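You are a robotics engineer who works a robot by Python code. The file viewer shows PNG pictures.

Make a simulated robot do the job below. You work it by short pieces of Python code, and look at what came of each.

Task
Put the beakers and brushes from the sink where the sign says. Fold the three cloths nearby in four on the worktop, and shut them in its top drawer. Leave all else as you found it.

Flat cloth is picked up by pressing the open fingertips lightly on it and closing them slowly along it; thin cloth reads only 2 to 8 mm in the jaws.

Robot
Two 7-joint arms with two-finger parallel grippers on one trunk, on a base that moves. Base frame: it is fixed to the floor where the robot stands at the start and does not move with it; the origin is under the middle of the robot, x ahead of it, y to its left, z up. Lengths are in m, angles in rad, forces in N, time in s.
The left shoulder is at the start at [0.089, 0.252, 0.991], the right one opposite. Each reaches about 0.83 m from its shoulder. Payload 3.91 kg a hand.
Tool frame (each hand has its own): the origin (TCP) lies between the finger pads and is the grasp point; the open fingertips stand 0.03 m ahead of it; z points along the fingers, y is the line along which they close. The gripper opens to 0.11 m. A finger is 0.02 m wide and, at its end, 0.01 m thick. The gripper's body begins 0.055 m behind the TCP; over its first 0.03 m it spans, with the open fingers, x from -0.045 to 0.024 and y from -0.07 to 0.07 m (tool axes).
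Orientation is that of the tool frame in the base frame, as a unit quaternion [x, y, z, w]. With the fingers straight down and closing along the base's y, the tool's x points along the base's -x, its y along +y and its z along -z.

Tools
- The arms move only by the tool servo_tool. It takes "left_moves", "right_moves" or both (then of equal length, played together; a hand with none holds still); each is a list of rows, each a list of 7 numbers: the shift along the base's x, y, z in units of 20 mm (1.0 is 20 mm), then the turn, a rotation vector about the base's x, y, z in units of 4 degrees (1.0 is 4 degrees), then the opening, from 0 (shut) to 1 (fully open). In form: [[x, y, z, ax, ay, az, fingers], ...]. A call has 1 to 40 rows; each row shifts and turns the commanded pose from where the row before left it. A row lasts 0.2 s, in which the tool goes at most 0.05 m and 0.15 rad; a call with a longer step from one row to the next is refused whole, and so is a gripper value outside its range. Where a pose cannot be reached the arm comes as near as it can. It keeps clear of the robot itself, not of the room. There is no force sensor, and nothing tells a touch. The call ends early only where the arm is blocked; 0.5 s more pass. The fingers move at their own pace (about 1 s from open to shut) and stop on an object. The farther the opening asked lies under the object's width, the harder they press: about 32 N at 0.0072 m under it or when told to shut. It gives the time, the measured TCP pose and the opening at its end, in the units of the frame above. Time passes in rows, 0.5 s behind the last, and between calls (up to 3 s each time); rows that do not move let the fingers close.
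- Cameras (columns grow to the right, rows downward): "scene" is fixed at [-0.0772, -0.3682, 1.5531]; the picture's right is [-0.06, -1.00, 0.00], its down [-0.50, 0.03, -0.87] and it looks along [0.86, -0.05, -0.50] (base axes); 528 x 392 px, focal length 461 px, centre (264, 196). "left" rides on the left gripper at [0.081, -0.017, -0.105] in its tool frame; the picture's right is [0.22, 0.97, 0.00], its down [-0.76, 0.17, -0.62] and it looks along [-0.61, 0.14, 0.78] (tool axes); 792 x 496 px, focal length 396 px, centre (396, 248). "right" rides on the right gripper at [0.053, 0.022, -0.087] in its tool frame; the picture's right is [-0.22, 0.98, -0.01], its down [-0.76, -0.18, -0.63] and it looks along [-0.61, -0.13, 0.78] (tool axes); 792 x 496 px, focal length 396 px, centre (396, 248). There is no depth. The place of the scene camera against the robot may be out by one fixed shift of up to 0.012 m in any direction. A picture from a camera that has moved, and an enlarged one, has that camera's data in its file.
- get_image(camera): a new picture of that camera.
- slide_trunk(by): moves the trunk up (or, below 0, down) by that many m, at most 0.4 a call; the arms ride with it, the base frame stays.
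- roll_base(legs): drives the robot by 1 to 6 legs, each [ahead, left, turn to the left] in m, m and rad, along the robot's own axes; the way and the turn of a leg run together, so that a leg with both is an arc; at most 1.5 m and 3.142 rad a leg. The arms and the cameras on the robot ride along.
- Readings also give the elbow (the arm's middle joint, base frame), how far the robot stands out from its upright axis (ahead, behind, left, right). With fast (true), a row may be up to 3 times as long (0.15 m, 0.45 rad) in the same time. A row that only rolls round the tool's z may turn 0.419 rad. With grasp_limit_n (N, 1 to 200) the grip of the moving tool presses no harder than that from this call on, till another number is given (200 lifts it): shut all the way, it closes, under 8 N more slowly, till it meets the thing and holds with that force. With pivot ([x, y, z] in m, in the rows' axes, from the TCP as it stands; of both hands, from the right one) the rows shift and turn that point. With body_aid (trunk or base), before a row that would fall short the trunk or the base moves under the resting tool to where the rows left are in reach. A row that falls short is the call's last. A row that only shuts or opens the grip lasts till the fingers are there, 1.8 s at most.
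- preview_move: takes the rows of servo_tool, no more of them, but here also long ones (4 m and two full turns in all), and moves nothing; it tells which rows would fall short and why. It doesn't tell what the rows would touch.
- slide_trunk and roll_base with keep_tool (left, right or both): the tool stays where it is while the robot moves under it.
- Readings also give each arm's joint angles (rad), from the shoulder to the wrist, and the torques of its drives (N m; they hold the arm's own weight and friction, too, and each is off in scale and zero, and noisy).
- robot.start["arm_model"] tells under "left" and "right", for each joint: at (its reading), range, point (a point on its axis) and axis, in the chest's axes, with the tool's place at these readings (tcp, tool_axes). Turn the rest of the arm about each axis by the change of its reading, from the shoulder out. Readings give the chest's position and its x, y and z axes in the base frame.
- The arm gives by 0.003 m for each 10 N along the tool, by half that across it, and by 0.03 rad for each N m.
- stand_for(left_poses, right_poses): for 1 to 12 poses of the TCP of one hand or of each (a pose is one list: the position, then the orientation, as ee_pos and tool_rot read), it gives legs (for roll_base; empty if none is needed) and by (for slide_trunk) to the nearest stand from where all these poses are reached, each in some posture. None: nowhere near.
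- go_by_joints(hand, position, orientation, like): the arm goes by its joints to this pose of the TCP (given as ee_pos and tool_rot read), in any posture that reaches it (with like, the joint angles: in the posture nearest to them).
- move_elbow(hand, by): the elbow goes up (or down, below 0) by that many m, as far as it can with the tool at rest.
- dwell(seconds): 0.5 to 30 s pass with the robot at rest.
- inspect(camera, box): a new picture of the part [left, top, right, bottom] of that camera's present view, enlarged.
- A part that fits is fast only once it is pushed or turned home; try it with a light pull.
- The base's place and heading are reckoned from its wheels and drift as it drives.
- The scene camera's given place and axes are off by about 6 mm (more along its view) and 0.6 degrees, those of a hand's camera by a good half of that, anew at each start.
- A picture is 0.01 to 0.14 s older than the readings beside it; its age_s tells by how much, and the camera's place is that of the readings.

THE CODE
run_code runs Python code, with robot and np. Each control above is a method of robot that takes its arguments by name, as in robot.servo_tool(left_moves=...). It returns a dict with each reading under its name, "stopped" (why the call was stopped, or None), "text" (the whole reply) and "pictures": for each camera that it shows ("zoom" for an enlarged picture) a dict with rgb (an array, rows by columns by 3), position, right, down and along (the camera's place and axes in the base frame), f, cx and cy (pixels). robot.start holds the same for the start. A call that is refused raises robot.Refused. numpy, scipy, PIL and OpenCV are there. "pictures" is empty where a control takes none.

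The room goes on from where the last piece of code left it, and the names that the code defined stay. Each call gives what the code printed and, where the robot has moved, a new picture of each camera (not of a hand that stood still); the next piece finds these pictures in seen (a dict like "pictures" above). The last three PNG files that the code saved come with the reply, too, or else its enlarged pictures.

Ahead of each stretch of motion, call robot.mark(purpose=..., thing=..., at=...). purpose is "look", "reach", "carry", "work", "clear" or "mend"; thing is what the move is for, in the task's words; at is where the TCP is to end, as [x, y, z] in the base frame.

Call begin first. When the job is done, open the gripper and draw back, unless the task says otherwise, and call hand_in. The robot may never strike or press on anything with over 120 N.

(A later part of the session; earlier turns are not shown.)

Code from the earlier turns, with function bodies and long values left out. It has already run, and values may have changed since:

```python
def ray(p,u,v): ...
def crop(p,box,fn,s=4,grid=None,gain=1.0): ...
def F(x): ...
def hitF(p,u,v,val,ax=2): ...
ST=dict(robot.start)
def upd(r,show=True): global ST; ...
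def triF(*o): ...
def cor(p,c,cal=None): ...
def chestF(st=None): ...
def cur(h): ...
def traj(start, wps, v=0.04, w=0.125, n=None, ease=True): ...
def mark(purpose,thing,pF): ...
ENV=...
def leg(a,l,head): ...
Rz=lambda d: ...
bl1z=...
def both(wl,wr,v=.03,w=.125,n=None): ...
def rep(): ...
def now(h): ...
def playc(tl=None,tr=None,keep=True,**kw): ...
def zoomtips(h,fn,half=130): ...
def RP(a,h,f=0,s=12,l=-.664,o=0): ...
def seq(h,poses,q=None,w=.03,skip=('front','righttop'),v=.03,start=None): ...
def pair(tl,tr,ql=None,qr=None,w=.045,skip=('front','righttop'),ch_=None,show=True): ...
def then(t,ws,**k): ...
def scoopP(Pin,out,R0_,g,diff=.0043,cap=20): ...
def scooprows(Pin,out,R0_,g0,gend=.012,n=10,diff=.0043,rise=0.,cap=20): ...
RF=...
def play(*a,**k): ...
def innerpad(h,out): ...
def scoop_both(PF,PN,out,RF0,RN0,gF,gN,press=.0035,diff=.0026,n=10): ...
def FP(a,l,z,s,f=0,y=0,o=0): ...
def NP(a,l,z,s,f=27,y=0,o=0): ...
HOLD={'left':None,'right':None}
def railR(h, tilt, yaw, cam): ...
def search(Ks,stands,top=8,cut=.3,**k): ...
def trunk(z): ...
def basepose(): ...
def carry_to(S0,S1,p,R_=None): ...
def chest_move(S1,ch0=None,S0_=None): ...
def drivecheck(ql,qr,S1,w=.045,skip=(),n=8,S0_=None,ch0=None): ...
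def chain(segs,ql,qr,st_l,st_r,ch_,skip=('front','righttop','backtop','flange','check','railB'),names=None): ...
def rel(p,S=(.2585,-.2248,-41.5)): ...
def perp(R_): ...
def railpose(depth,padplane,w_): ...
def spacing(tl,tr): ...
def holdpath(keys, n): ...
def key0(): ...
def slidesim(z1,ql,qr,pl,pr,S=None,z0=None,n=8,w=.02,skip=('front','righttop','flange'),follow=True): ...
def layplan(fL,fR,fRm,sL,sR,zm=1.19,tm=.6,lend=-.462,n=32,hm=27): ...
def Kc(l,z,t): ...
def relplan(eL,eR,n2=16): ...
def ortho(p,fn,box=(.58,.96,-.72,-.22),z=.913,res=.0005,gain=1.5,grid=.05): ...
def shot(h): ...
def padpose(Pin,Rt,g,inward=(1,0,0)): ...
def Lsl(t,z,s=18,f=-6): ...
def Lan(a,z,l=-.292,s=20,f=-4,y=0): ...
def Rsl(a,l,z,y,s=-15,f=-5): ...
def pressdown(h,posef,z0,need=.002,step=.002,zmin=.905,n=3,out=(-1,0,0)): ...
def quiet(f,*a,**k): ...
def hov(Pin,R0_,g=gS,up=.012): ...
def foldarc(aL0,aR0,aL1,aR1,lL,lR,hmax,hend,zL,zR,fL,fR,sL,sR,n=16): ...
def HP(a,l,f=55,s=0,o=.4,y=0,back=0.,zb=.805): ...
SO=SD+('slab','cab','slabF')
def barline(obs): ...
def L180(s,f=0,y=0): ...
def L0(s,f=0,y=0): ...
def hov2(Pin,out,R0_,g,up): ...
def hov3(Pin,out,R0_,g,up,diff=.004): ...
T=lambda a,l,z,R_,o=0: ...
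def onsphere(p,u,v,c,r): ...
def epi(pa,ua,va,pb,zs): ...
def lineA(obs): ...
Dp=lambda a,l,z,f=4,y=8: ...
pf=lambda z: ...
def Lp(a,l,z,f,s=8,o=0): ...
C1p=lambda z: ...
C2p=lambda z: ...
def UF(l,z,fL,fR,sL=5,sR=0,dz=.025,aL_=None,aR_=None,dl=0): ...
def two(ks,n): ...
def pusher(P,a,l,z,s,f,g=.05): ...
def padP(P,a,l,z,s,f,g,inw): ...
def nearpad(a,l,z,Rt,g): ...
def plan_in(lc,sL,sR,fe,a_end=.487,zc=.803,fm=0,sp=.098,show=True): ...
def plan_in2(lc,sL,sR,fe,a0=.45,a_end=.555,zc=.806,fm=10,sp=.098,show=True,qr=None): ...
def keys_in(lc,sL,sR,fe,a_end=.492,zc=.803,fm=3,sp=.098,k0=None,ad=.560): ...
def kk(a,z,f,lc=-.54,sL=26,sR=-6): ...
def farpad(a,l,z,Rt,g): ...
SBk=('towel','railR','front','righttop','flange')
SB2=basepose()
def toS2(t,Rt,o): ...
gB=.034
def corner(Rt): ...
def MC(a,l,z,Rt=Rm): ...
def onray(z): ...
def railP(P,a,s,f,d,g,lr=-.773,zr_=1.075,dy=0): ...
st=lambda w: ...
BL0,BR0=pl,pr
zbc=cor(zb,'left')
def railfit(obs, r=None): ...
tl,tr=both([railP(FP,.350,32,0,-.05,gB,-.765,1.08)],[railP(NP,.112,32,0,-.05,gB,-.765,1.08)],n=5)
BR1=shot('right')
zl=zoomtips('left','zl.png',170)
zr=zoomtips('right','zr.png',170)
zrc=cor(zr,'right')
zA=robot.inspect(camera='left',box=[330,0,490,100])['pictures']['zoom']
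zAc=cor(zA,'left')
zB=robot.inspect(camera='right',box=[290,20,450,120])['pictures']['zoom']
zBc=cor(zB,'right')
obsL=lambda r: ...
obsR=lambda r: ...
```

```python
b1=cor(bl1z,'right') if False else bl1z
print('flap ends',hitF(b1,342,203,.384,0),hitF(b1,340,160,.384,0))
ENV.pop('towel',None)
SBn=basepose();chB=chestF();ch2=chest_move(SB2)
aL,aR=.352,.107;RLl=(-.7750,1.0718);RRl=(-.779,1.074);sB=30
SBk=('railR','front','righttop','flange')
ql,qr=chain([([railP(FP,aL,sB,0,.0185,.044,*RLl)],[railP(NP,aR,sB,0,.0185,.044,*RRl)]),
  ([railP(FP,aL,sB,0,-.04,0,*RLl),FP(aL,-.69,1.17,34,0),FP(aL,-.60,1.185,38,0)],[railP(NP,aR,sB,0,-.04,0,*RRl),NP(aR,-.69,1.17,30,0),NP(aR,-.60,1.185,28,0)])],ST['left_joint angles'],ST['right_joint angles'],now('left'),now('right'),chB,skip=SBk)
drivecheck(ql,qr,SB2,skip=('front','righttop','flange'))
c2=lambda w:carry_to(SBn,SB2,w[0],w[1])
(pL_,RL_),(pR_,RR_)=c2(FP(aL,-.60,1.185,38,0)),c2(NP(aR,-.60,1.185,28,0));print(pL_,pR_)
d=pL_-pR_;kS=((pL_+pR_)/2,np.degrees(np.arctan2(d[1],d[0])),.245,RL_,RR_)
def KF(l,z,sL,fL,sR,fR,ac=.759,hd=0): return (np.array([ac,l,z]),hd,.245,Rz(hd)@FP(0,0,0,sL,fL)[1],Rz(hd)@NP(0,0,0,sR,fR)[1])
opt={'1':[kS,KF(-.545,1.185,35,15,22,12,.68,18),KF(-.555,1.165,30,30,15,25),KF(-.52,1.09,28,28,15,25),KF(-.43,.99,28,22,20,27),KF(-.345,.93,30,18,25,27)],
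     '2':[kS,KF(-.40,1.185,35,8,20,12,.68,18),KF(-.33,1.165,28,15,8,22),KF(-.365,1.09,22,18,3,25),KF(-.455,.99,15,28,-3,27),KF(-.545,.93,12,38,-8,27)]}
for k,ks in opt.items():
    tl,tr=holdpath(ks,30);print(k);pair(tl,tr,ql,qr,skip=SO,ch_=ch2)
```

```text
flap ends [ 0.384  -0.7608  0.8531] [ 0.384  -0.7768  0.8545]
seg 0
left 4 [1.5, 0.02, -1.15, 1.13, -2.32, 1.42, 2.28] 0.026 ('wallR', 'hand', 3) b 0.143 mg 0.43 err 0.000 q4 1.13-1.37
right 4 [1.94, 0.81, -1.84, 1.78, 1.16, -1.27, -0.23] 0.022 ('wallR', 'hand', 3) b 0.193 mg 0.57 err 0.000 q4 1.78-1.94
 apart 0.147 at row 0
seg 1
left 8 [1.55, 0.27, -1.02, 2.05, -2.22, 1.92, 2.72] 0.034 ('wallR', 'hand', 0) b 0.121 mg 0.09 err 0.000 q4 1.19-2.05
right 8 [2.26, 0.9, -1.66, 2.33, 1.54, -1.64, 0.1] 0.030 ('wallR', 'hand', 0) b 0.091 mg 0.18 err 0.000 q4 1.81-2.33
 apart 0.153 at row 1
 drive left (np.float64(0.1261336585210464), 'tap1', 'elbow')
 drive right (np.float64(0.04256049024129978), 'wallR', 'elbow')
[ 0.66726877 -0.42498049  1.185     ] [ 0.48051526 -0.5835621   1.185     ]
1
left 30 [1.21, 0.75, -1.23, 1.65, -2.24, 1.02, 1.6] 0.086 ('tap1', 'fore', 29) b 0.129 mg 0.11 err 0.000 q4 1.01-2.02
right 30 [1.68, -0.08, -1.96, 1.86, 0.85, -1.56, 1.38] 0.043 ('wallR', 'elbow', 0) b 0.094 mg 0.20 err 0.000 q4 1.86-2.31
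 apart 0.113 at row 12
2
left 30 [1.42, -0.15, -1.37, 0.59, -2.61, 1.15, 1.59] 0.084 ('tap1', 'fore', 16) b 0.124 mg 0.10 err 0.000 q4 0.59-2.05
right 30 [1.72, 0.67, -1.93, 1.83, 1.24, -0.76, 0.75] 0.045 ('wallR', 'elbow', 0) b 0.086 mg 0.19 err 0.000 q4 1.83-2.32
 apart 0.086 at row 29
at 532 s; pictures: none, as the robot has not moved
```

```python
sB=22;gB=.040
tl,tr=both([railP(FP,aL,sB+3,0,-.022,gB,*RLl),railP(FP,aL,sB,0,0,gB,*RLl),railP(FP,aL,sB,0,.0185,gB,*RLl)],[railP(NP,aR,sB+3,0,-.022,gB,*RRl),railP(NP,aR,sB,0,0,gB,*RRl),railP(NP,aR,sB,0,.0185,gB,*RRl)],n=7)
o=pair(tl,tr,skip=SBk)
mark('reach','blue cloth',tl[-1][0])
r=playc(tl,tr);rep()
zl=zoomtips('left','zl.png',150);zlc=cor(zl,'left');zr=zoomtips('right','zr.png',150);zrc=cor(zr,'right')
```

```text
left 7 [1.55, -0.05, -1.13, 0.94, -2.23, 1.49, 2.18] 0.019 ('wallR', 'hand', 6) b 0.137 mg 0.35 err 0.000 q4 0.94-1.36
right 7 [1.94, 0.77, -1.81, 1.67, 1.34, -1.3, -0.36] 0.015 ('wallR', 'hand', 6) b 0.191 mg 0.57 err 0.000 q4 1.67-1.94
 apart 0.148 at row 0
t 533.4 stopped None
left F [ 0.3513 -0.7703  1.0827] z [-0.   -0.37 -0.93] y [-0.   -0.93  0.37] open 0.0403 q [1.55, -0.05, -1.13, 0.94, -2.22, 1.49, 2.18] elb [ 0.51 -0.44  1.2 ]
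right F [ 0.1059 -0.7744  1.0844] z [ 0.   -0.38 -0.93] y [-0.    0.93 -0.38] open 0.0398 q [1.94, 0.78, -1.82, 1.67, 1.34, -1.3, -0.36] elb [-0.16 -0.55  1.29]
base F [ 0.2171 -0.1638] -74.4 chest [ 0.2143 -0.1607  1.2545] tilt 9.7 out [0.65, 0.28, 0.31, 0.54] [-0.503, 0.011]
 miss left [-0.7  0.3  0.2] 0.09
 miss right [-1.1  0.3 -0.3] 0.18
 tip left [ 0.3513 -0.7815  1.0549] tq [21.2, -1.3, 4.9, 3.8, -0.1, -0.6, -0.3]
 tip right [ 0.106  -0.7857  1.0566] tq [16.1, -2.0, 8.7, 0.1, -0.5, 0.2, 0.0]
at 534 s; pictures: scene, right, left, zl.png, zr.png
```

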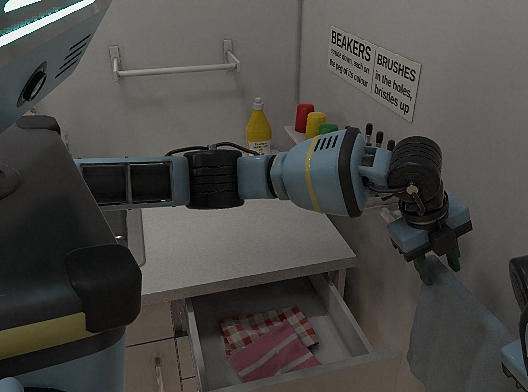

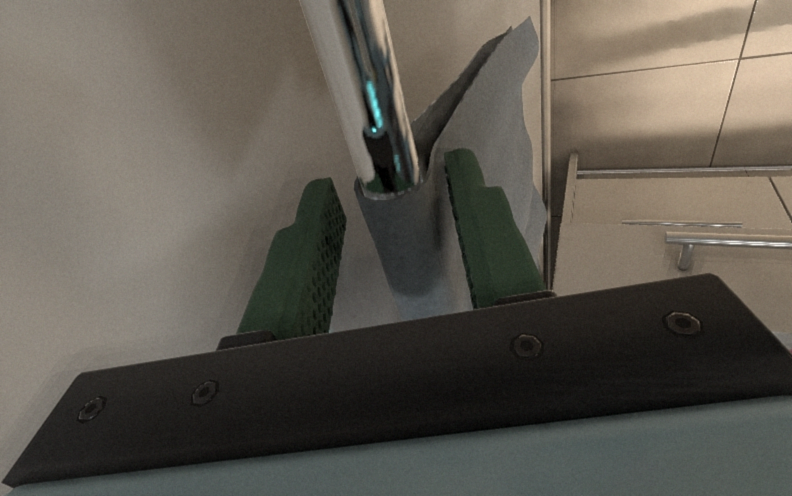

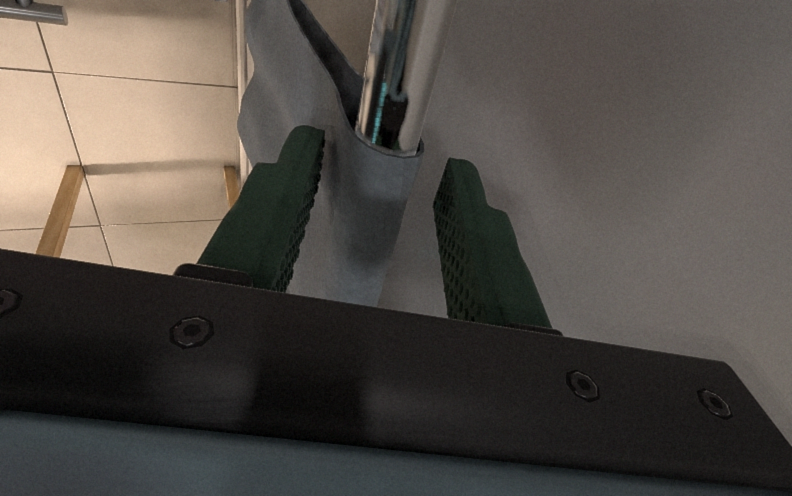

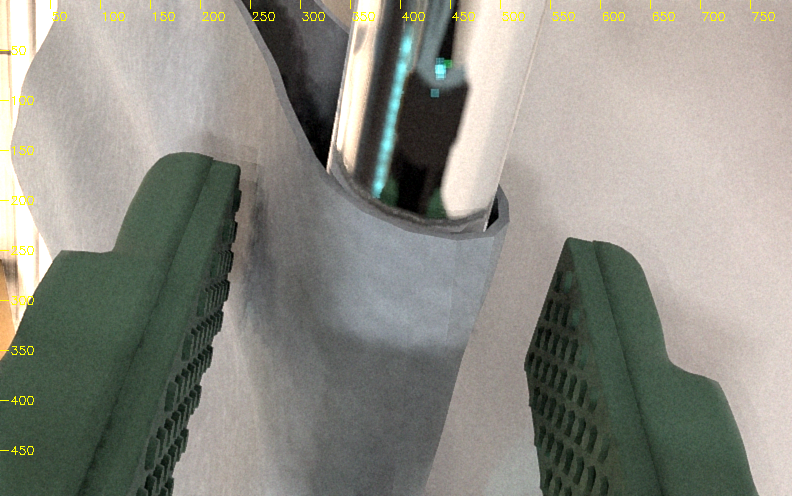

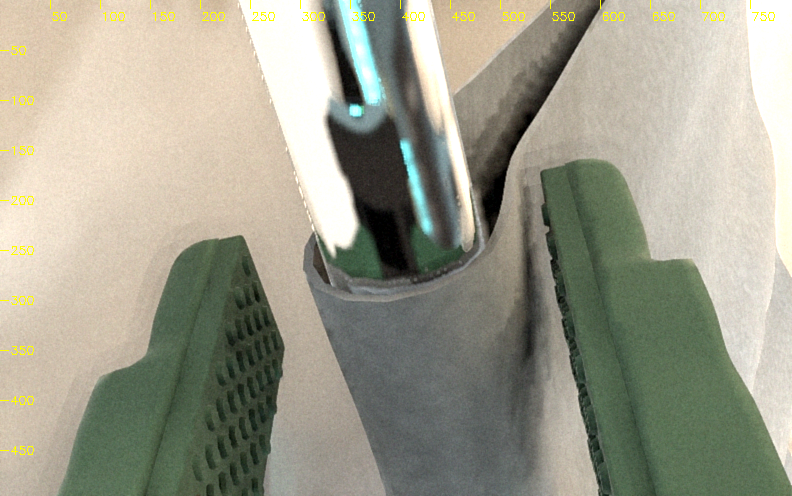

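```python
xl,e1=railfit([(zlc,349,0,-1,.009),(zlc,328,165,-1,.009),(zlc,548,0,1,.009),(zlc,492,200,1,.009)])
xr,e2=railfit([(zrc,241,0,1,.009),(zrc,313,230,1,.009),(zrc,428,0,-1,.009),(zrc,484,225,-1,.009)])
print(xl,e1,xr,e2)
def relrail(h,x,a):
    p,Rt,_=cur(h);t=p+Rt[:,2]*.03;d=np.array([t[0],x[0],x[1]])-t;y=Rt[:,1]*np.sign(Rt[1,1]);return round(d@y,4),round(-d@Rt[:,2],4)
print(relrail('left',xl,aL),relrail('right',xr,aR))
# where the pad faces appear, to tie the camera to the jaws
for h,z_,pts in(('left',zlc,((240,166),(568,238))),('right',zrc,((244,237),(541,170)))):
    p,Rt,_=cur(h);t=p+Rt[:,2]*.03;y=Rt[:,1]*np.sign(Rt[1,1]);out=[]
    for u,v in pts:
        o,d=ray(z_,u,v);o=RF.T@o;d=RF.T@d;s=((t-o)@Rt[:,2])/(d@Rt[:,2]);X=o+s*d-t;out.append((round(X@Rt[:,0],4),round(X@y,4)))
    print(h,out)
```

```text
[-0.7741  1.0702] [ 0.0003 -0.0003 -0.      0.    ] [-0.7748  1.0752] [ 0.0002 -0.0002 -0.0003  0.0003]
(np.float64(0.0012), np.float64(0.017)) (np.float64(0.0031), np.float64(0.0213))
left [(np.float64(0.0106), np.float64(0.0203)), (np.float64(0.01), np.float64(-0.0215))]
right [(np.float64(0.0099), np.float64(-0.0207)), (np.float64(0.0102), np.float64(0.02))]
at 534 s; pictures: none, as the robot has not moved
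```

```python
def shifted(h,dy,dz,o):
    p,Rt,_=now(h);y=Rt[:,1]*np.sign(Rt[1,1]);return (p+y*dy+Rt[:,2]*dz,Rt,o)
tl=[shifted('left',.0018,.0015,.3)]+[shifted('left',.0018,.0015,0)]*6
tr=[shifted('right',.0032,-.002,.3)]+[shifted('right',.0032,-.002,0)]*6
mark('work','blue cloth',tl[-1][0])
r=playc(tl,tr,grasp_limit_n=16);rep()
zl=zoomtips('left','zl.png',120);zr=zoomtips('right','zr.png',120)
```

```text
t 536.1 stopped None
left F [ 0.3512 -0.7695  1.0803] z [ 0.   -0.38 -0.93] y [ 0.   -0.93  0.38] open 0.0198 q [1.54, -0.05, -1.13, 0.95, -2.23, 1.49, 2.19] elb [ 0.51 -0.44  1.2 ]
right F [ 0.1063 -0.7699  1.085 ] z [ 0.   -0.38 -0.93] y [-0.    0.93 -0.38] open 0.0202 q [1.94, 0.78, -1.82, 1.69, 1.33, -1.31, -0.35] elb [-0.16 -0.55  1.29]
base F [ 0.2171 -0.1638] -74.4 chest [ 0.2143 -0.1606  1.2545] tilt 9.7 out [0.65, 0.28, 0.31, 0.54] [-0.503, 0.011]
 miss left [-0.8  0.1 -0.1] 0.2
 miss right [-0.7  1.1 -0.3] 0.32
 tip left [ 0.3512 -0.7807  1.0525] tq [21.6, -1.7, 4.9, 4.0, -0.1, -0.5, -0.4]
 tip right [ 0.1064 -0.7811  1.0572] tq [17.3, -1.0, 9.4, -1.0, -1.0, 0.3, 0.0]
at 536 s; pictures: scene, right, left, zl.png, zr.png
```

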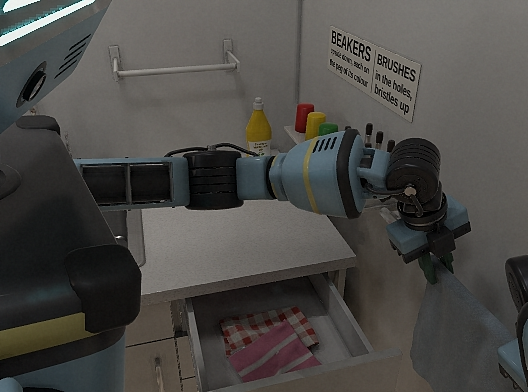

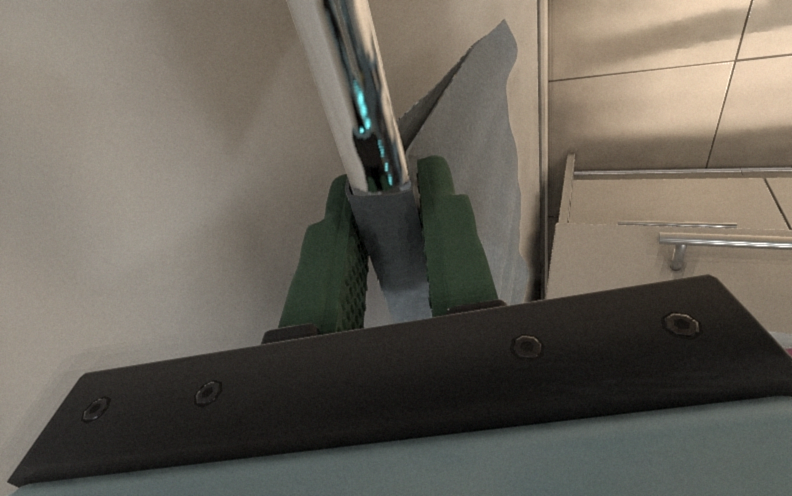

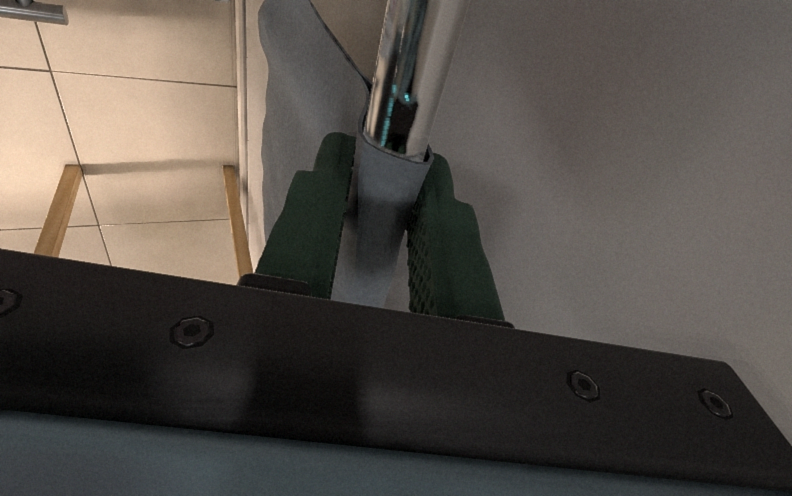

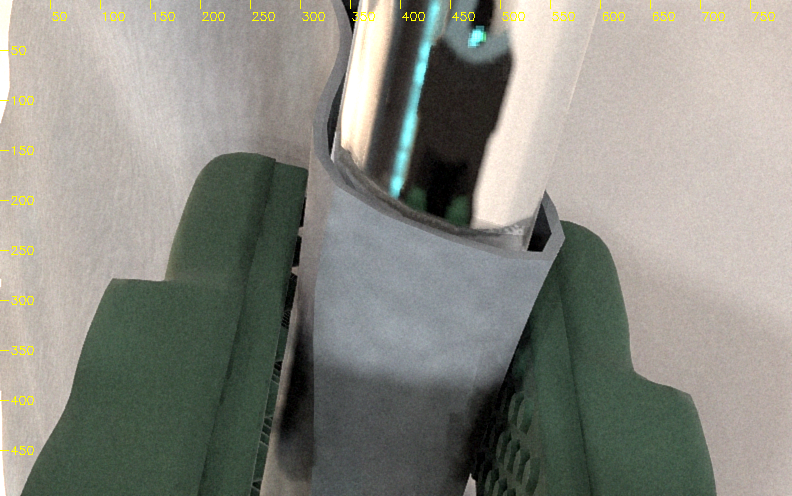

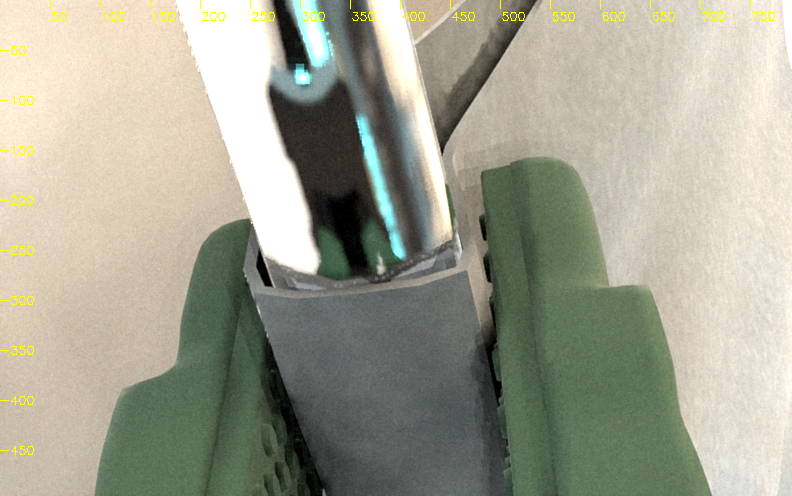

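```python
tl=[shifted('left',0,-.0035*(i+1),0) for i in range(10)]
tr=[shifted('right',.0008,-.0035*(i+1),0) for i in range(10)]
r=playc(tl,tr);rep()
zl=zoomtips('left','zl.png',120);zr=zoomtips('right','zr.png',120)
```

```text
t 538.6 stopped None
left F [ 0.3505 -0.7564  1.112 ] z [-0.   -0.37 -0.93] y [-0.   -0.93  0.37] open 0.0 q [1.58, -0.02, -1.11, 1.04, -2.2, 1.57, 2.23] elb [ 0.52 -0.44  1.21]
right F [ 0.1065 -0.7553  1.1182] z [ 0.   -0.37 -0.93] y [ 0.01  0.93 -0.37] open 0.0029 q [2.01, 0.8, -1.81, 1.74, 1.39, -1.36, -0.33] elb [-0.17 -0.54  1.31]
base F [ 0.217  -0.1638] -74.4 chest [ 0.2145 -0.1607  1.2539] tilt 9.9 out [0.64, 0.28, 0.32, 0.55] [-0.503, 0.011]
 miss left [-1.5  0.  -0.8] 0.15
 miss right [-0.5  1.9  0.7] 0.42
 tip left [ 0.3504 -0.7677  1.0842] tq [21.6, -0.9, 4.9, 3.8, -0.2, -0.7, -0.2]
 tip right [ 0.1066 -0.7665  1.0904] tq [15.6, -1.4, 8.5, -1.2, -0.8, 0.2, -0.1]
at 539 s; pictures: scene, right, left, zl.png, zr.png
```

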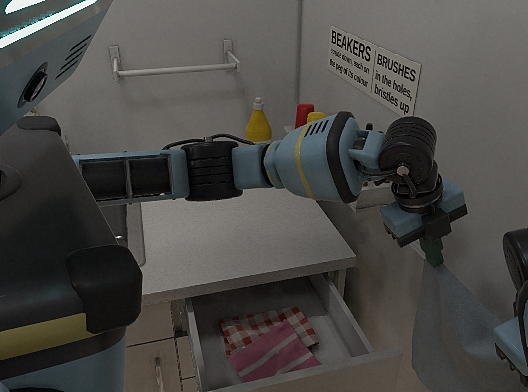

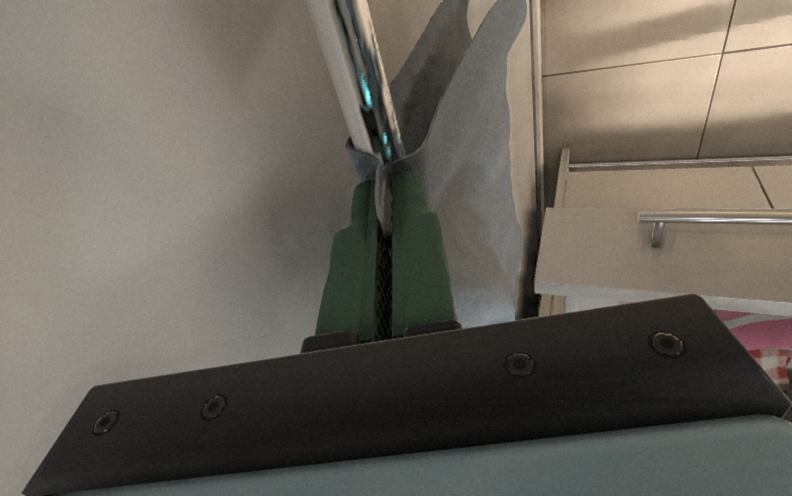

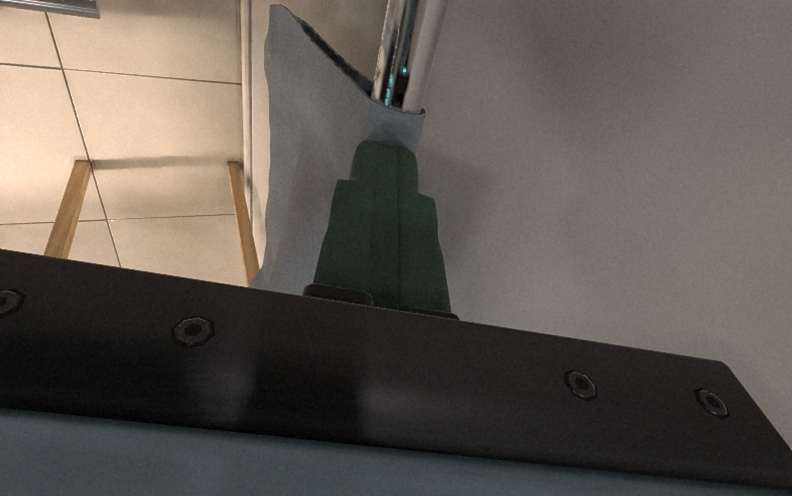

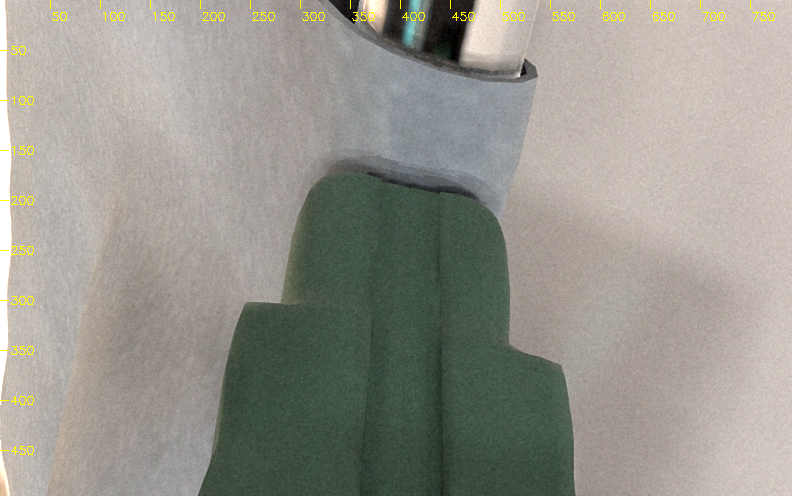

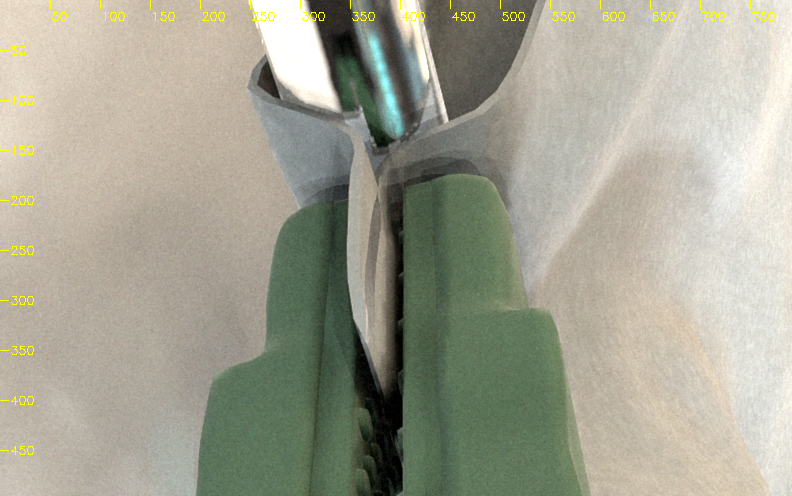

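```python
zA=robot.inspect(camera='left',box=[240,0,460,138])['pictures']['zoom'];crop(zA,(0,0,zA['rgb'].shape[1],zA['rgb'].shape[0]),'zA.png',1,50,2.0);zAc=cor(zA,'left')
zs=robot.inspect(camera='scene',box=[380,230,528,392])['pictures']['zoom'];crop(zs,(0,0,zs['rgb'].shape[1],zs['rgb'].shape[0]),'zs.png',2,None,2.6)
```

```text
at 540 s; pictures: zA.png, zs.png
```

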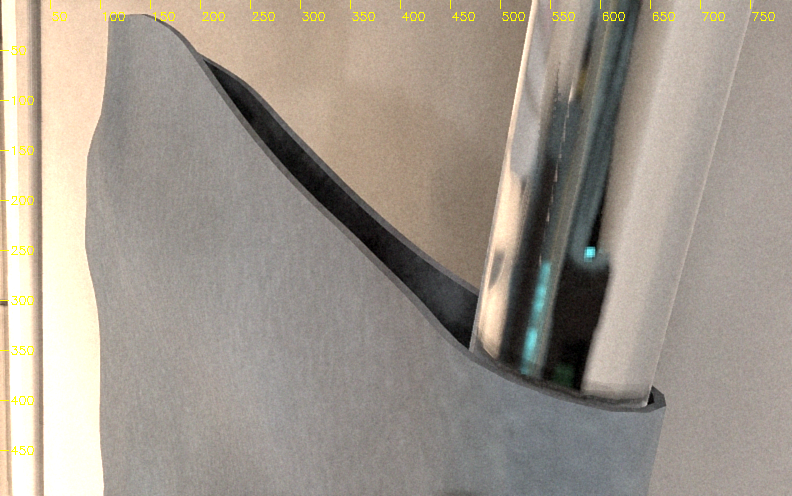

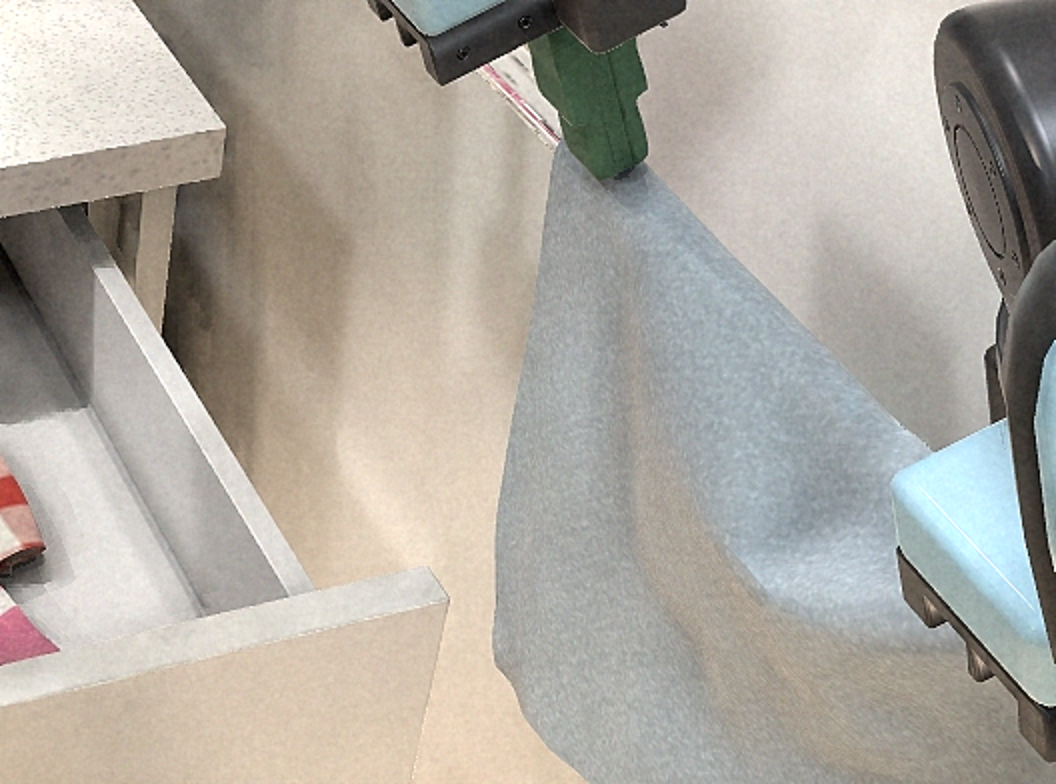

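```python
print('front corner',hitF(zAc,107,14,-.762,1),'top end',hitF(zAc,600,410,1.082))
pL0=(np.array([.350,-.7695,1.0803]),now('left')[1])   # TCP when clamped before
zt=pL0[1][:,2]
tl=[(now('left')[0]-zt*.004,pL0[1],.2),(now('left')[0]-zt*.004,pL0[1],.40),(now('left')[0]-zt*.002,pL0[1],.40)]
tl+=traj(tl[-1],[(pL0[0]+zt*.0055+[-.002,0,0],pL0[1],.40)],n=4)
mark('mend','blue cloth',tl[-1][0])
r=playc(tl,None);rep()
zl=zoomtips('left','zl.png',150);zlc=cor(zl,'left')
```

```text
front corner [ 0.3596 -0.762   0.8786] top end [ 0.3715 -0.7737  1.082 ]
t 541.8 stopped None
left F [ 0.3473 -0.7712  1.0749] z [-0.   -0.38 -0.93] y [-0.   -0.93  0.38] open 0.0445 q [1.54, -0.06, -1.14, 0.93, -2.23, 1.48, 2.18] elb [ 0.5  -0.44  1.2 ]
right F [ 0.1061 -0.7555  1.118 ] z [ 0.   -0.37 -0.93] y [ 0.01  0.93 -0.37] open 0.0029 q [2.01, 0.8, -1.81, 1.74, 1.39, -1.36, -0.33] elb [-0.17 -0.54  1.31]
base F [ 0.2171 -0.1638] -74.4 chest [ 0.2145 -0.1609  1.2539] tilt 9.9 out [0.66, 0.28, 0.31, 0.55] [-0.503, 0.011]
 miss left [-0.7  0.4 -0.3] 0.06
 tip left [ 0.3472 -0.7825  1.0471] tq [21.4, -1.1, 4.4, 4.1, -0.2, -0.6, -0.3]
 tip right [ 0.1062 -0.7666  1.0901] tq [16.0, -1.3, 8.6, -1.4, -0.9, 0.2, -0.0]
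at 542 s; pictures: scene, left, zl.png
```

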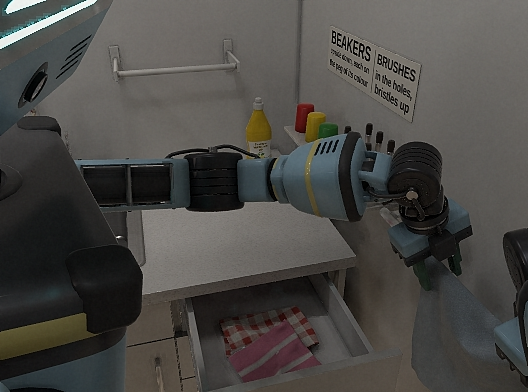

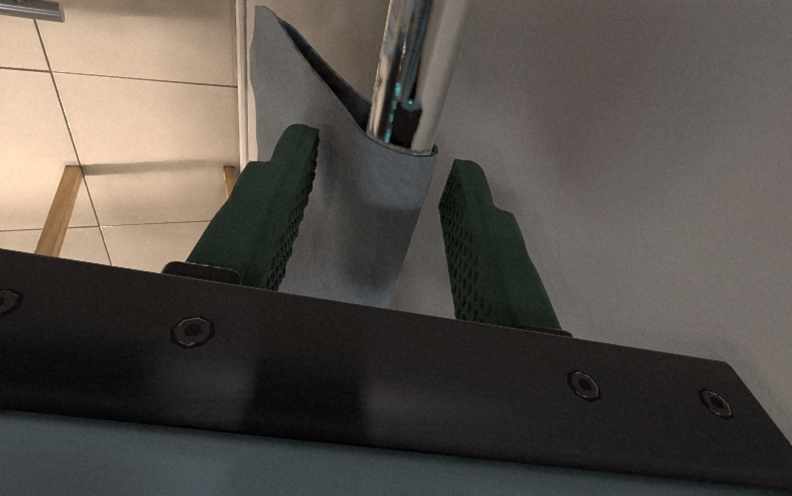

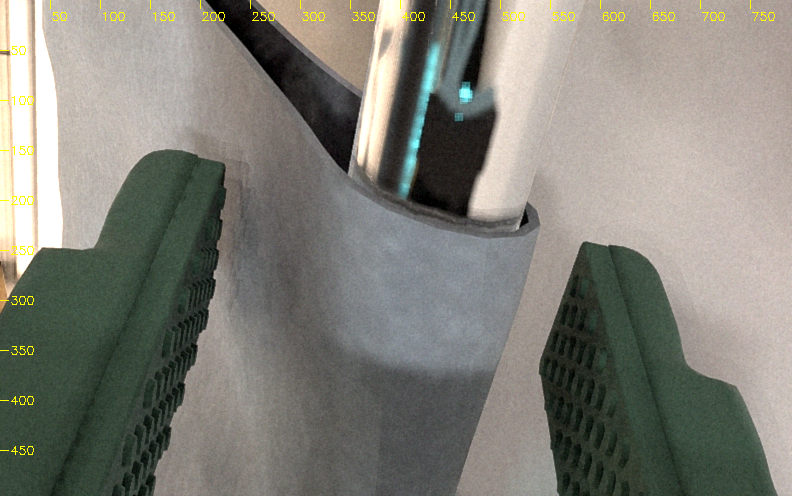

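```python
xl,e1=railfit([(zlc,376,0,-1,.009),(zlc,349,168,-1,.009),(zlc,586,0,1,.009),(zlc,524,210,1,.009)]);print(xl,relrail('left',xl,aL))
tl=[shifted('left',0,0,.3)]+[shifted('left',0,0,0)]*6+[shifted('left',0,-.0028*(i+1),0) for i in range(5)]
r=playc(tl,None,grasp_limit_n=16);rep()
zl=zoomtips('left','zl.png',120)
```

```text
[-0.7745  1.0693] (np.float64(-0.001), np.float64(0.0236))
t 545.8 stopped None
left F [ 0.3475 -0.7677  1.0855] z [-0.   -0.38 -0.93] y [ 0.   -0.93  0.38] open 0.0198 q [1.55, -0.05, -1.13, 0.97, -2.22, 1.5, 2.2] elb [ 0.51 -0.44  1.2 ]
right F [ 0.106  -0.7564  1.1178] z [ 0.   -0.38 -0.93] y [ 0.    0.93 -0.38] open 0.003 q [2.02, 0.8, -1.81, 1.74, 1.39, -1.36, -0.33] elb [-0.17 -0.54  1.31]
base F [ 0.2171 -0.1638] -74.4 chest [ 0.2145 -0.1616  1.2536] tilt 9.9 out [0.65, 0.28, 0.31, 0.55] [-0.503, 0.011]
 miss left [-0.5 -1.4 -2.7] 0.17
 tip left [ 0.3475 -0.779   1.0577] tq [23.2, -2.0, 5.9, 4.3, 0.3, -0.1, -0.3]
 tip right [ 0.106  -0.7676  1.09  ] tq [15.2, -1.9, 8.4, -1.6, -1.1, 0.4, -0.1]
at 546 s; pictures: scene, left, zl.png
```

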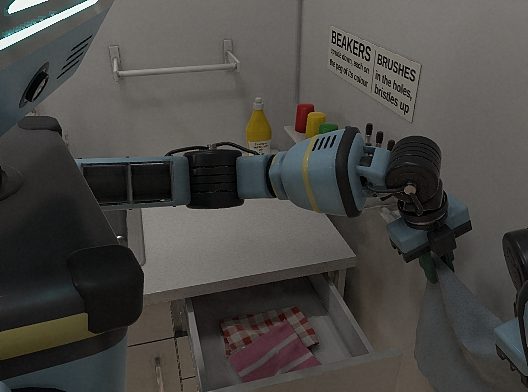

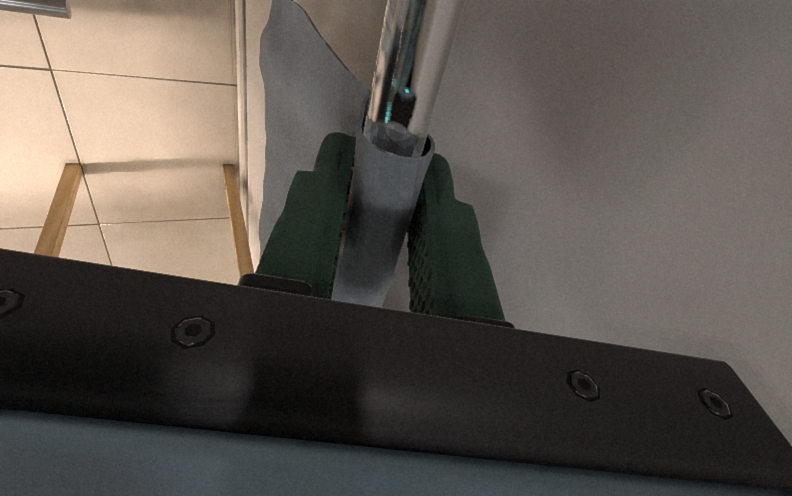

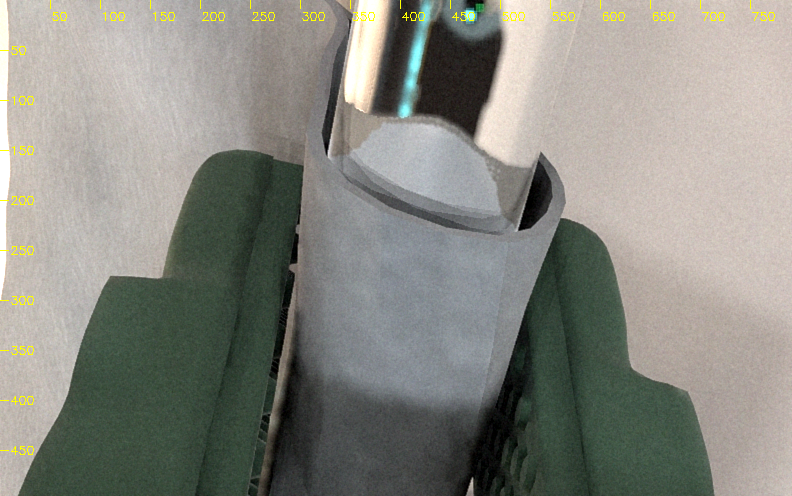

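```python
tl=[shifted('left',0,-.0024*(i+1),0) for i in range(11)]
r=playc(tl,None);rep()
zl=zoomtips('left','zl.png',120)
```

```text
t 549.2 stopped None
left F [ 0.3472 -0.7557  1.1112] z [-0.   -0.38 -0.93] y [-0.   -0.93  0.38] open 0.0024 q [1.58, -0.02, -1.12, 1.04, -2.2, 1.57, 2.23] elb [ 0.52 -0.44  1.21]
right F [ 0.1059 -0.756   1.1174] z [ 0.   -0.38 -0.93] y [ 0.    0.93 -0.38] open 0.0029 q [2.01, 0.8, -1.81, 1.74, 1.39, -1.36, -0.33] elb [-0.17 -0.54  1.31]
base F [ 0.2171 -0.1638] -74.4 chest [ 0.2142 -0.1607  1.2537] tilt 9.9 out [0.63, 0.28, 0.32, 0.55] [-0.503, 0.011]
 miss left [-0.8  0.7 -1.5] 0.21
 tip left [ 0.3472 -0.7671  1.0834] tq [22.0, -0.7, 5.8, 3.7, -0.0, -0.4, -0.3]
 tip right [ 0.106  -0.7672  1.0896] tq [15.7, -1.4, 8.4, -1.1, -0.8, 0.3, -0.0]
at 549 s; pictures: scene, left, zl.png
```

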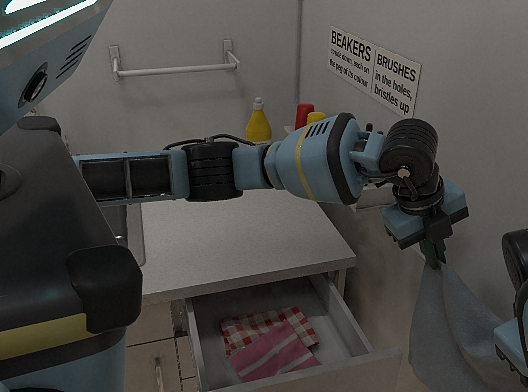

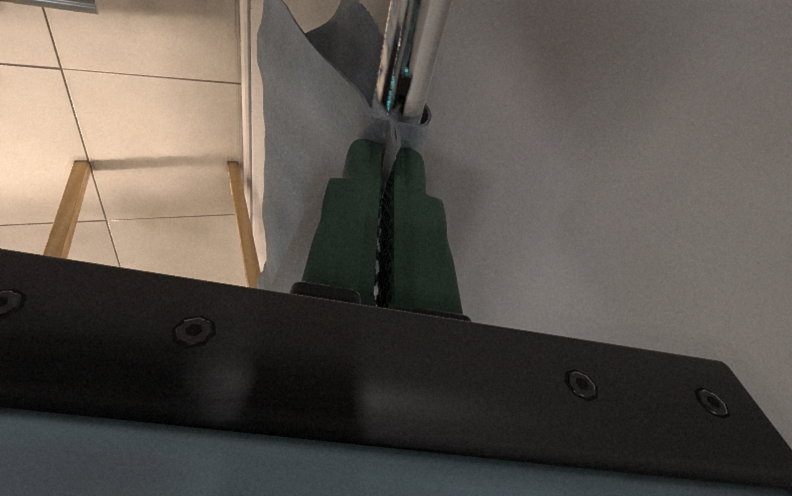

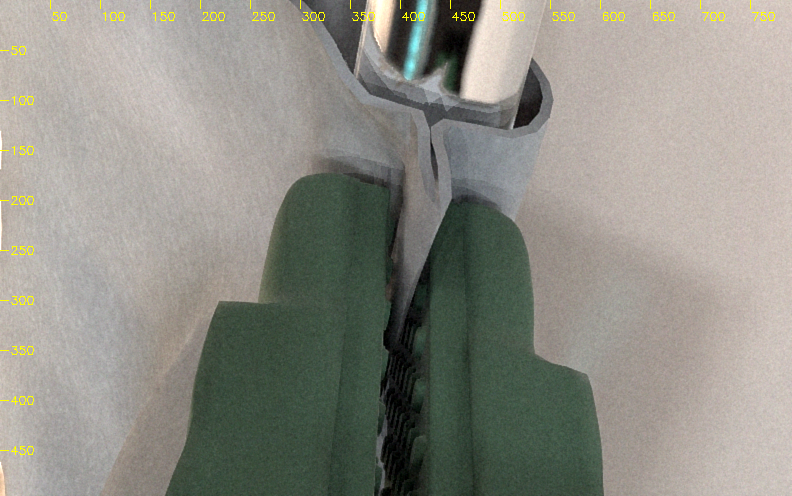

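```python
k0=key0();print(k0[:3]);spB=k0[2]
def KB(l,z,sL,sR,fL=0,fR=0,ac=k0[0][0]): return (np.array([ac,l,z]),0,spB,FP(0,0,0,sL,fL)[1],NP(0,0,0,sR,fR)[1])
for l,z,sL,sR in((-.61,1.275,55,35),(-.62,1.28,60,45),(-.585,1.245,50,30),(-.63,1.29,62,35)):
    ks=[k0,KB(-.745,1.135,28,24),KB(-.69,1.21,(28+sL)/2+2,(24+sR)/2),KB(l,z,sL,sR)]
    tl,tr=holdpath(ks,14);print(l,z,sL,sR);o=pair(tl,tr,skip=SBk);drivecheck(o['left']['q'],o['right']['q'],SB2,skip=('front','righttop','flange'))
```

```text
(array([ 0.2275    , -0.76801274,  1.08724884]), np.float64(0.1656140381881084), np.float64(0.2410490274411076))
-0.61 1.275 55 35
left 14 [1.68, 0.27, -1.0, 2.1, -2.36, 1.88, 2.73] 0.039 ('wallR', 'hand', 0) b 0.099 mg 0.13 err 0.000 q4 1.11-2.10
right 14 [2.43, 0.86, -1.6, 2.22, 1.61, -1.72, 0.01] 0.038 ('wallR', 'hand', 0) b 0.081 mg 0.29 err 0.000 q4 1.76-2.22
 apart 0.149 at row 0
 drive left (np.float64(0.12992098678405894), 'tap1', 'elbow')
 drive right (np.float64(0.059201806820394845), 'wallR', 'elbow')
-0.62 1.28 60 45
left 14 [1.67, 0.29, -1.02, 2.12, -2.45, 1.83, 2.73] 0.039 ('wallR', 'hand', 0) b 0.097 mg 0.18 err 0.000 q4 1.10-2.12
right 14 [2.44, 0.86, -1.62, 2.31, 1.44, -1.71, 0.07] 0.038 ('wallR', 'hand', 0) b 0.065 mg 0.20 err 0.000 q4 1.76-2.31
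 apart 0.149 at row 0
 drive left (np.float64(0.1265072380679536), 'tap1', 'elbow')
 drive right (np.float64(0.05898825222836808), 'wallR', 'elbow')
-0.585 1.245 50 30
left 14 [1.64, 0.28, -1.0, 2.17, -2.29, 1.94, 2.78] 0.039 ('wallR', 'hand', 0) b 0.086 mg 0.06 err 0.000 q4 1.11-2.17
right 14 [2.4, 0.87, -1.6, 2.29, 1.68, -1.7, 0.08] 0.038 ('wallR', 'hand', 0) b 0.076 mg 0.23 err 0.000 q4 1.76-2.29
 apart 0.149 at row 0
 drive left (np.float64(0.1263114258441071), 'tap1', 'elbow')
 drive right (np.float64(0.05583864819816527), 'wallR', 'elbow')
-0.63 1.29 62 35
left 14 [1.68, 0.29, -1.03, 2.1, -2.48, 1.79, 2.71] 0.039 ('wallR', 'hand', 0) b 0.102 mg 0.21 err 0.000 q4 1.11-2.10
right 14 [2.43, 0.85, -1.6, 2.13, 1.6, -1.72, -0.06] 0.038 ('wallR', 'hand', 0) b 0.095 mg 0.29 err 0.000 q4 1.76-2.13
 apart 0.149 at row 0
 drive left (np.float64(0.12761501086836624), 'tap1', 'elbow')
 drive right (np.float64(0.06034597964039652), 'wallR', 'elbow')
at 549 s; pictures: none, as the robot has not moved
```

```python
ks=[k0,KB(-.748,1.135,28,24),KB(-.70,1.215,44,30),KB(-.628,1.29,58,35)]
tl,tr=holdpath(ks,14);o=pair(tl,tr,skip=SBk)
mark('carry','blue cloth',tl[-1][0])
r=playc(tl,tr,grasp_limit_n=200);rep()
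```

```text
left 14 [1.7, 0.27, -1.0, 2.06, -2.4, 1.83, 2.7] 0.039 ('wallR', 'hand', 0) b 0.110 mg 0.18 err 0.000 q4 1.10-2.06
right 14 [2.43, 0.85, -1.6, 2.14, 1.61, -1.72, -0.06] 0.038 ('wallR', 'hand', 0) b 0.094 mg 0.29 err 0.000 q4 1.76-2.14
 apart 0.149 at row 0
t 552.9 stopped None
left F [ 0.3474 -0.6029  1.3052] z [ 0.   -0.85 -0.53] y [ 0.01 -0.53  0.85] open 0.0024 q [1.69, 0.26, -1.0, 2.06, -2.41, 1.84, 2.7] elb [ 0.61 -0.41  1.25]
right F [ 0.1058 -0.6108  1.3144] z [-0.   -0.58 -0.82] y [ 0.    0.82 -0.58] open 0.0026 q [2.42, 0.85, -1.58, 2.14, 1.6, -1.74, -0.06] elb [-0.2  -0.49  1.4 ]
base F [ 0.217  -0.1638] -74.4 chest [ 0.2141 -0.1611  1.2538] tilt 9.9 out [0.48, 0.28, 0.38, 0.55] [-0.503, 0.011]
 miss left [-0.6 -0.4 -0.7] 0.38
 miss right [-1.2  0.  -0.2] 0.13
 tip left [ 0.3475 -0.6283  1.2892] tq [17.7, -0.8, 6.3, -0.2, -0.6, -0.7, -0.4]
 tip right [ 0.1058 -0.628   1.2899] tq [11.5, -4.2, 6.7, -3.1, -0.7, -0.0, 0.0]
at 553 s; pictures: scene, right, left
```

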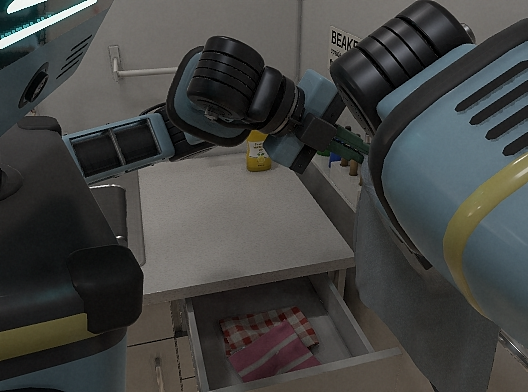

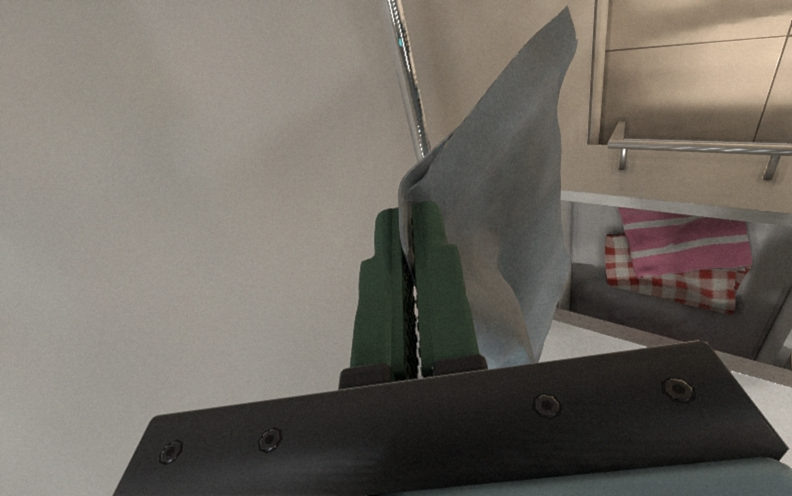

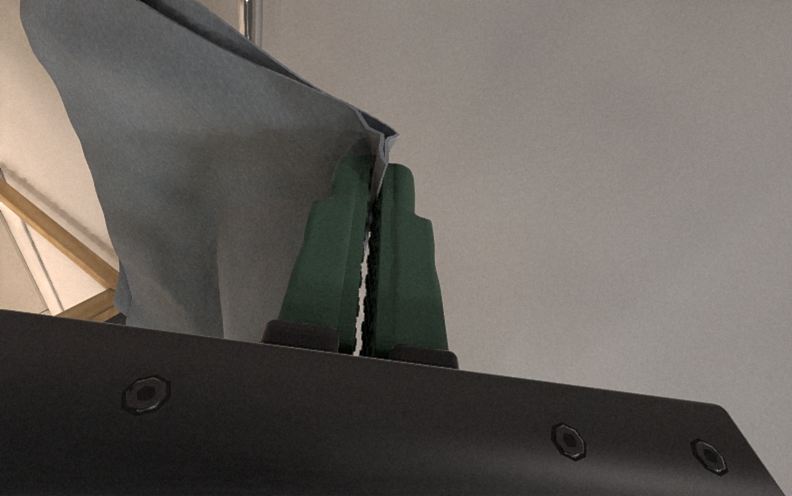

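```python
l1=leg(.245,-.175,-48)
d=Rz(48)@np.array([SB2[0]-.245,SB2[1]+.175,0]);dt=np.radians(SB2[2]+48);V=np.array([[np.sin(dt),-(1-np.cos(dt))],[1-np.cos(dt),np.sin(dt)]])/dt
l2=[float(x) for x in np.r_[np.linalg.solve(V,d[:2]),dt]];print(l1,l2)
HOLD['left']=HOLD['right']=None
mark('carry','blue cloth',np.array([.67,-.45,1.3]))
r=upd(robot.roll_base(legs=[l1,l2]));rep()
pl=shot('left');pr=shot('right')
```

```text
[0.02354998548596438, 0.01929862451158438, 0.46117212778603] [0.03120969545012418, 0.020791869149221865, 0.24282787221396993]
t 556.0 stopped None
left F [ 0.6623 -0.4319  1.3051] z [ 0.55 -0.65 -0.53] y [ 0.35 -0.4   0.85] open 0.0024 q [1.69, 0.26, -1.0, 2.06, -2.41, 1.83, 2.7] elb [ 0.74 -0.12  1.25]
right F [ 0.4826 -0.5938  1.3139] z [ 0.37 -0.44 -0.82] y [-0.53  0.62 -0.58] open 0.0026 q [2.42, 0.85, -1.58, 2.15, 1.6, -1.74, -0.06] elb [ 0.18 -0.7   1.4 ]
base F [ 0.2817 -0.1854] -34.3 chest [ 0.2758 -0.1803  1.2537] tilt 9.9 out [0.48, 0.28, 0.38, 0.55] [-0.503, 0.011]
 tip left [ 0.6787 -0.4513  1.2892] tq [17.1, 0.1, 6.3, -0.2, -0.5, -0.6, -0.3]
 tip right [ 0.4938 -0.607   1.2894] tq [11.2, -4.4, 7.0, -3.0, -0.6, -0.0, -0.1]
at 556 s; pictures: scene, right, left
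```

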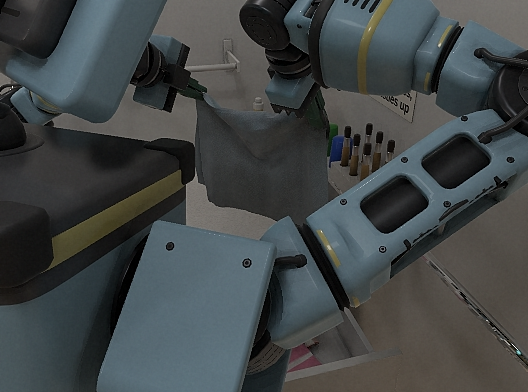

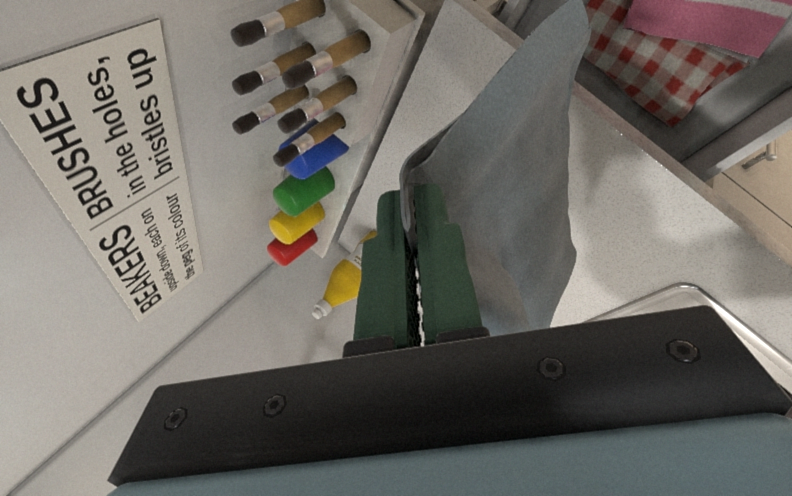

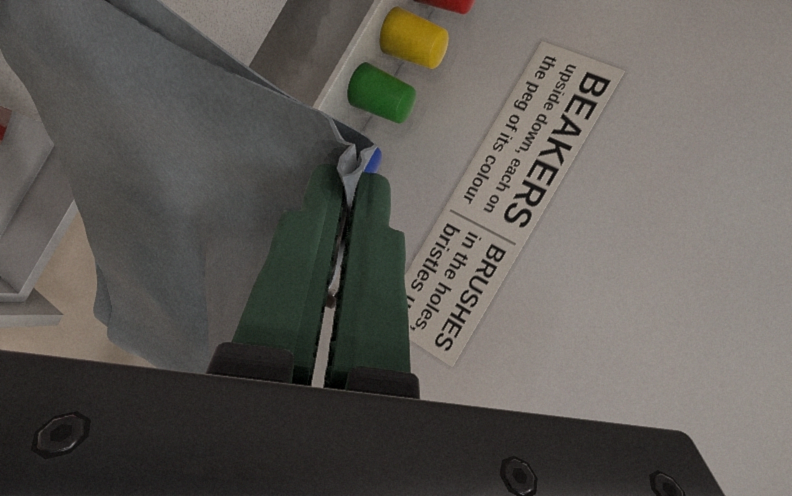

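```python
zs=robot.inspect(camera='scene',box=[170,70,370,240])['pictures']['zoom'];crop(zs,(0,0,zs['rgb'].shape[1],zs['rgb'].shape[0]),'zs.png',2,50,2.4)
ortho(pr,'r.png',box=(.55,1.0,-.80,-.20),z=.915,res=.0008,gain=1.5)
print(zs['rgb'].shape)
```

```text
(392, 528, 3)
at 558 s; pictures: zs.png, r.png
```

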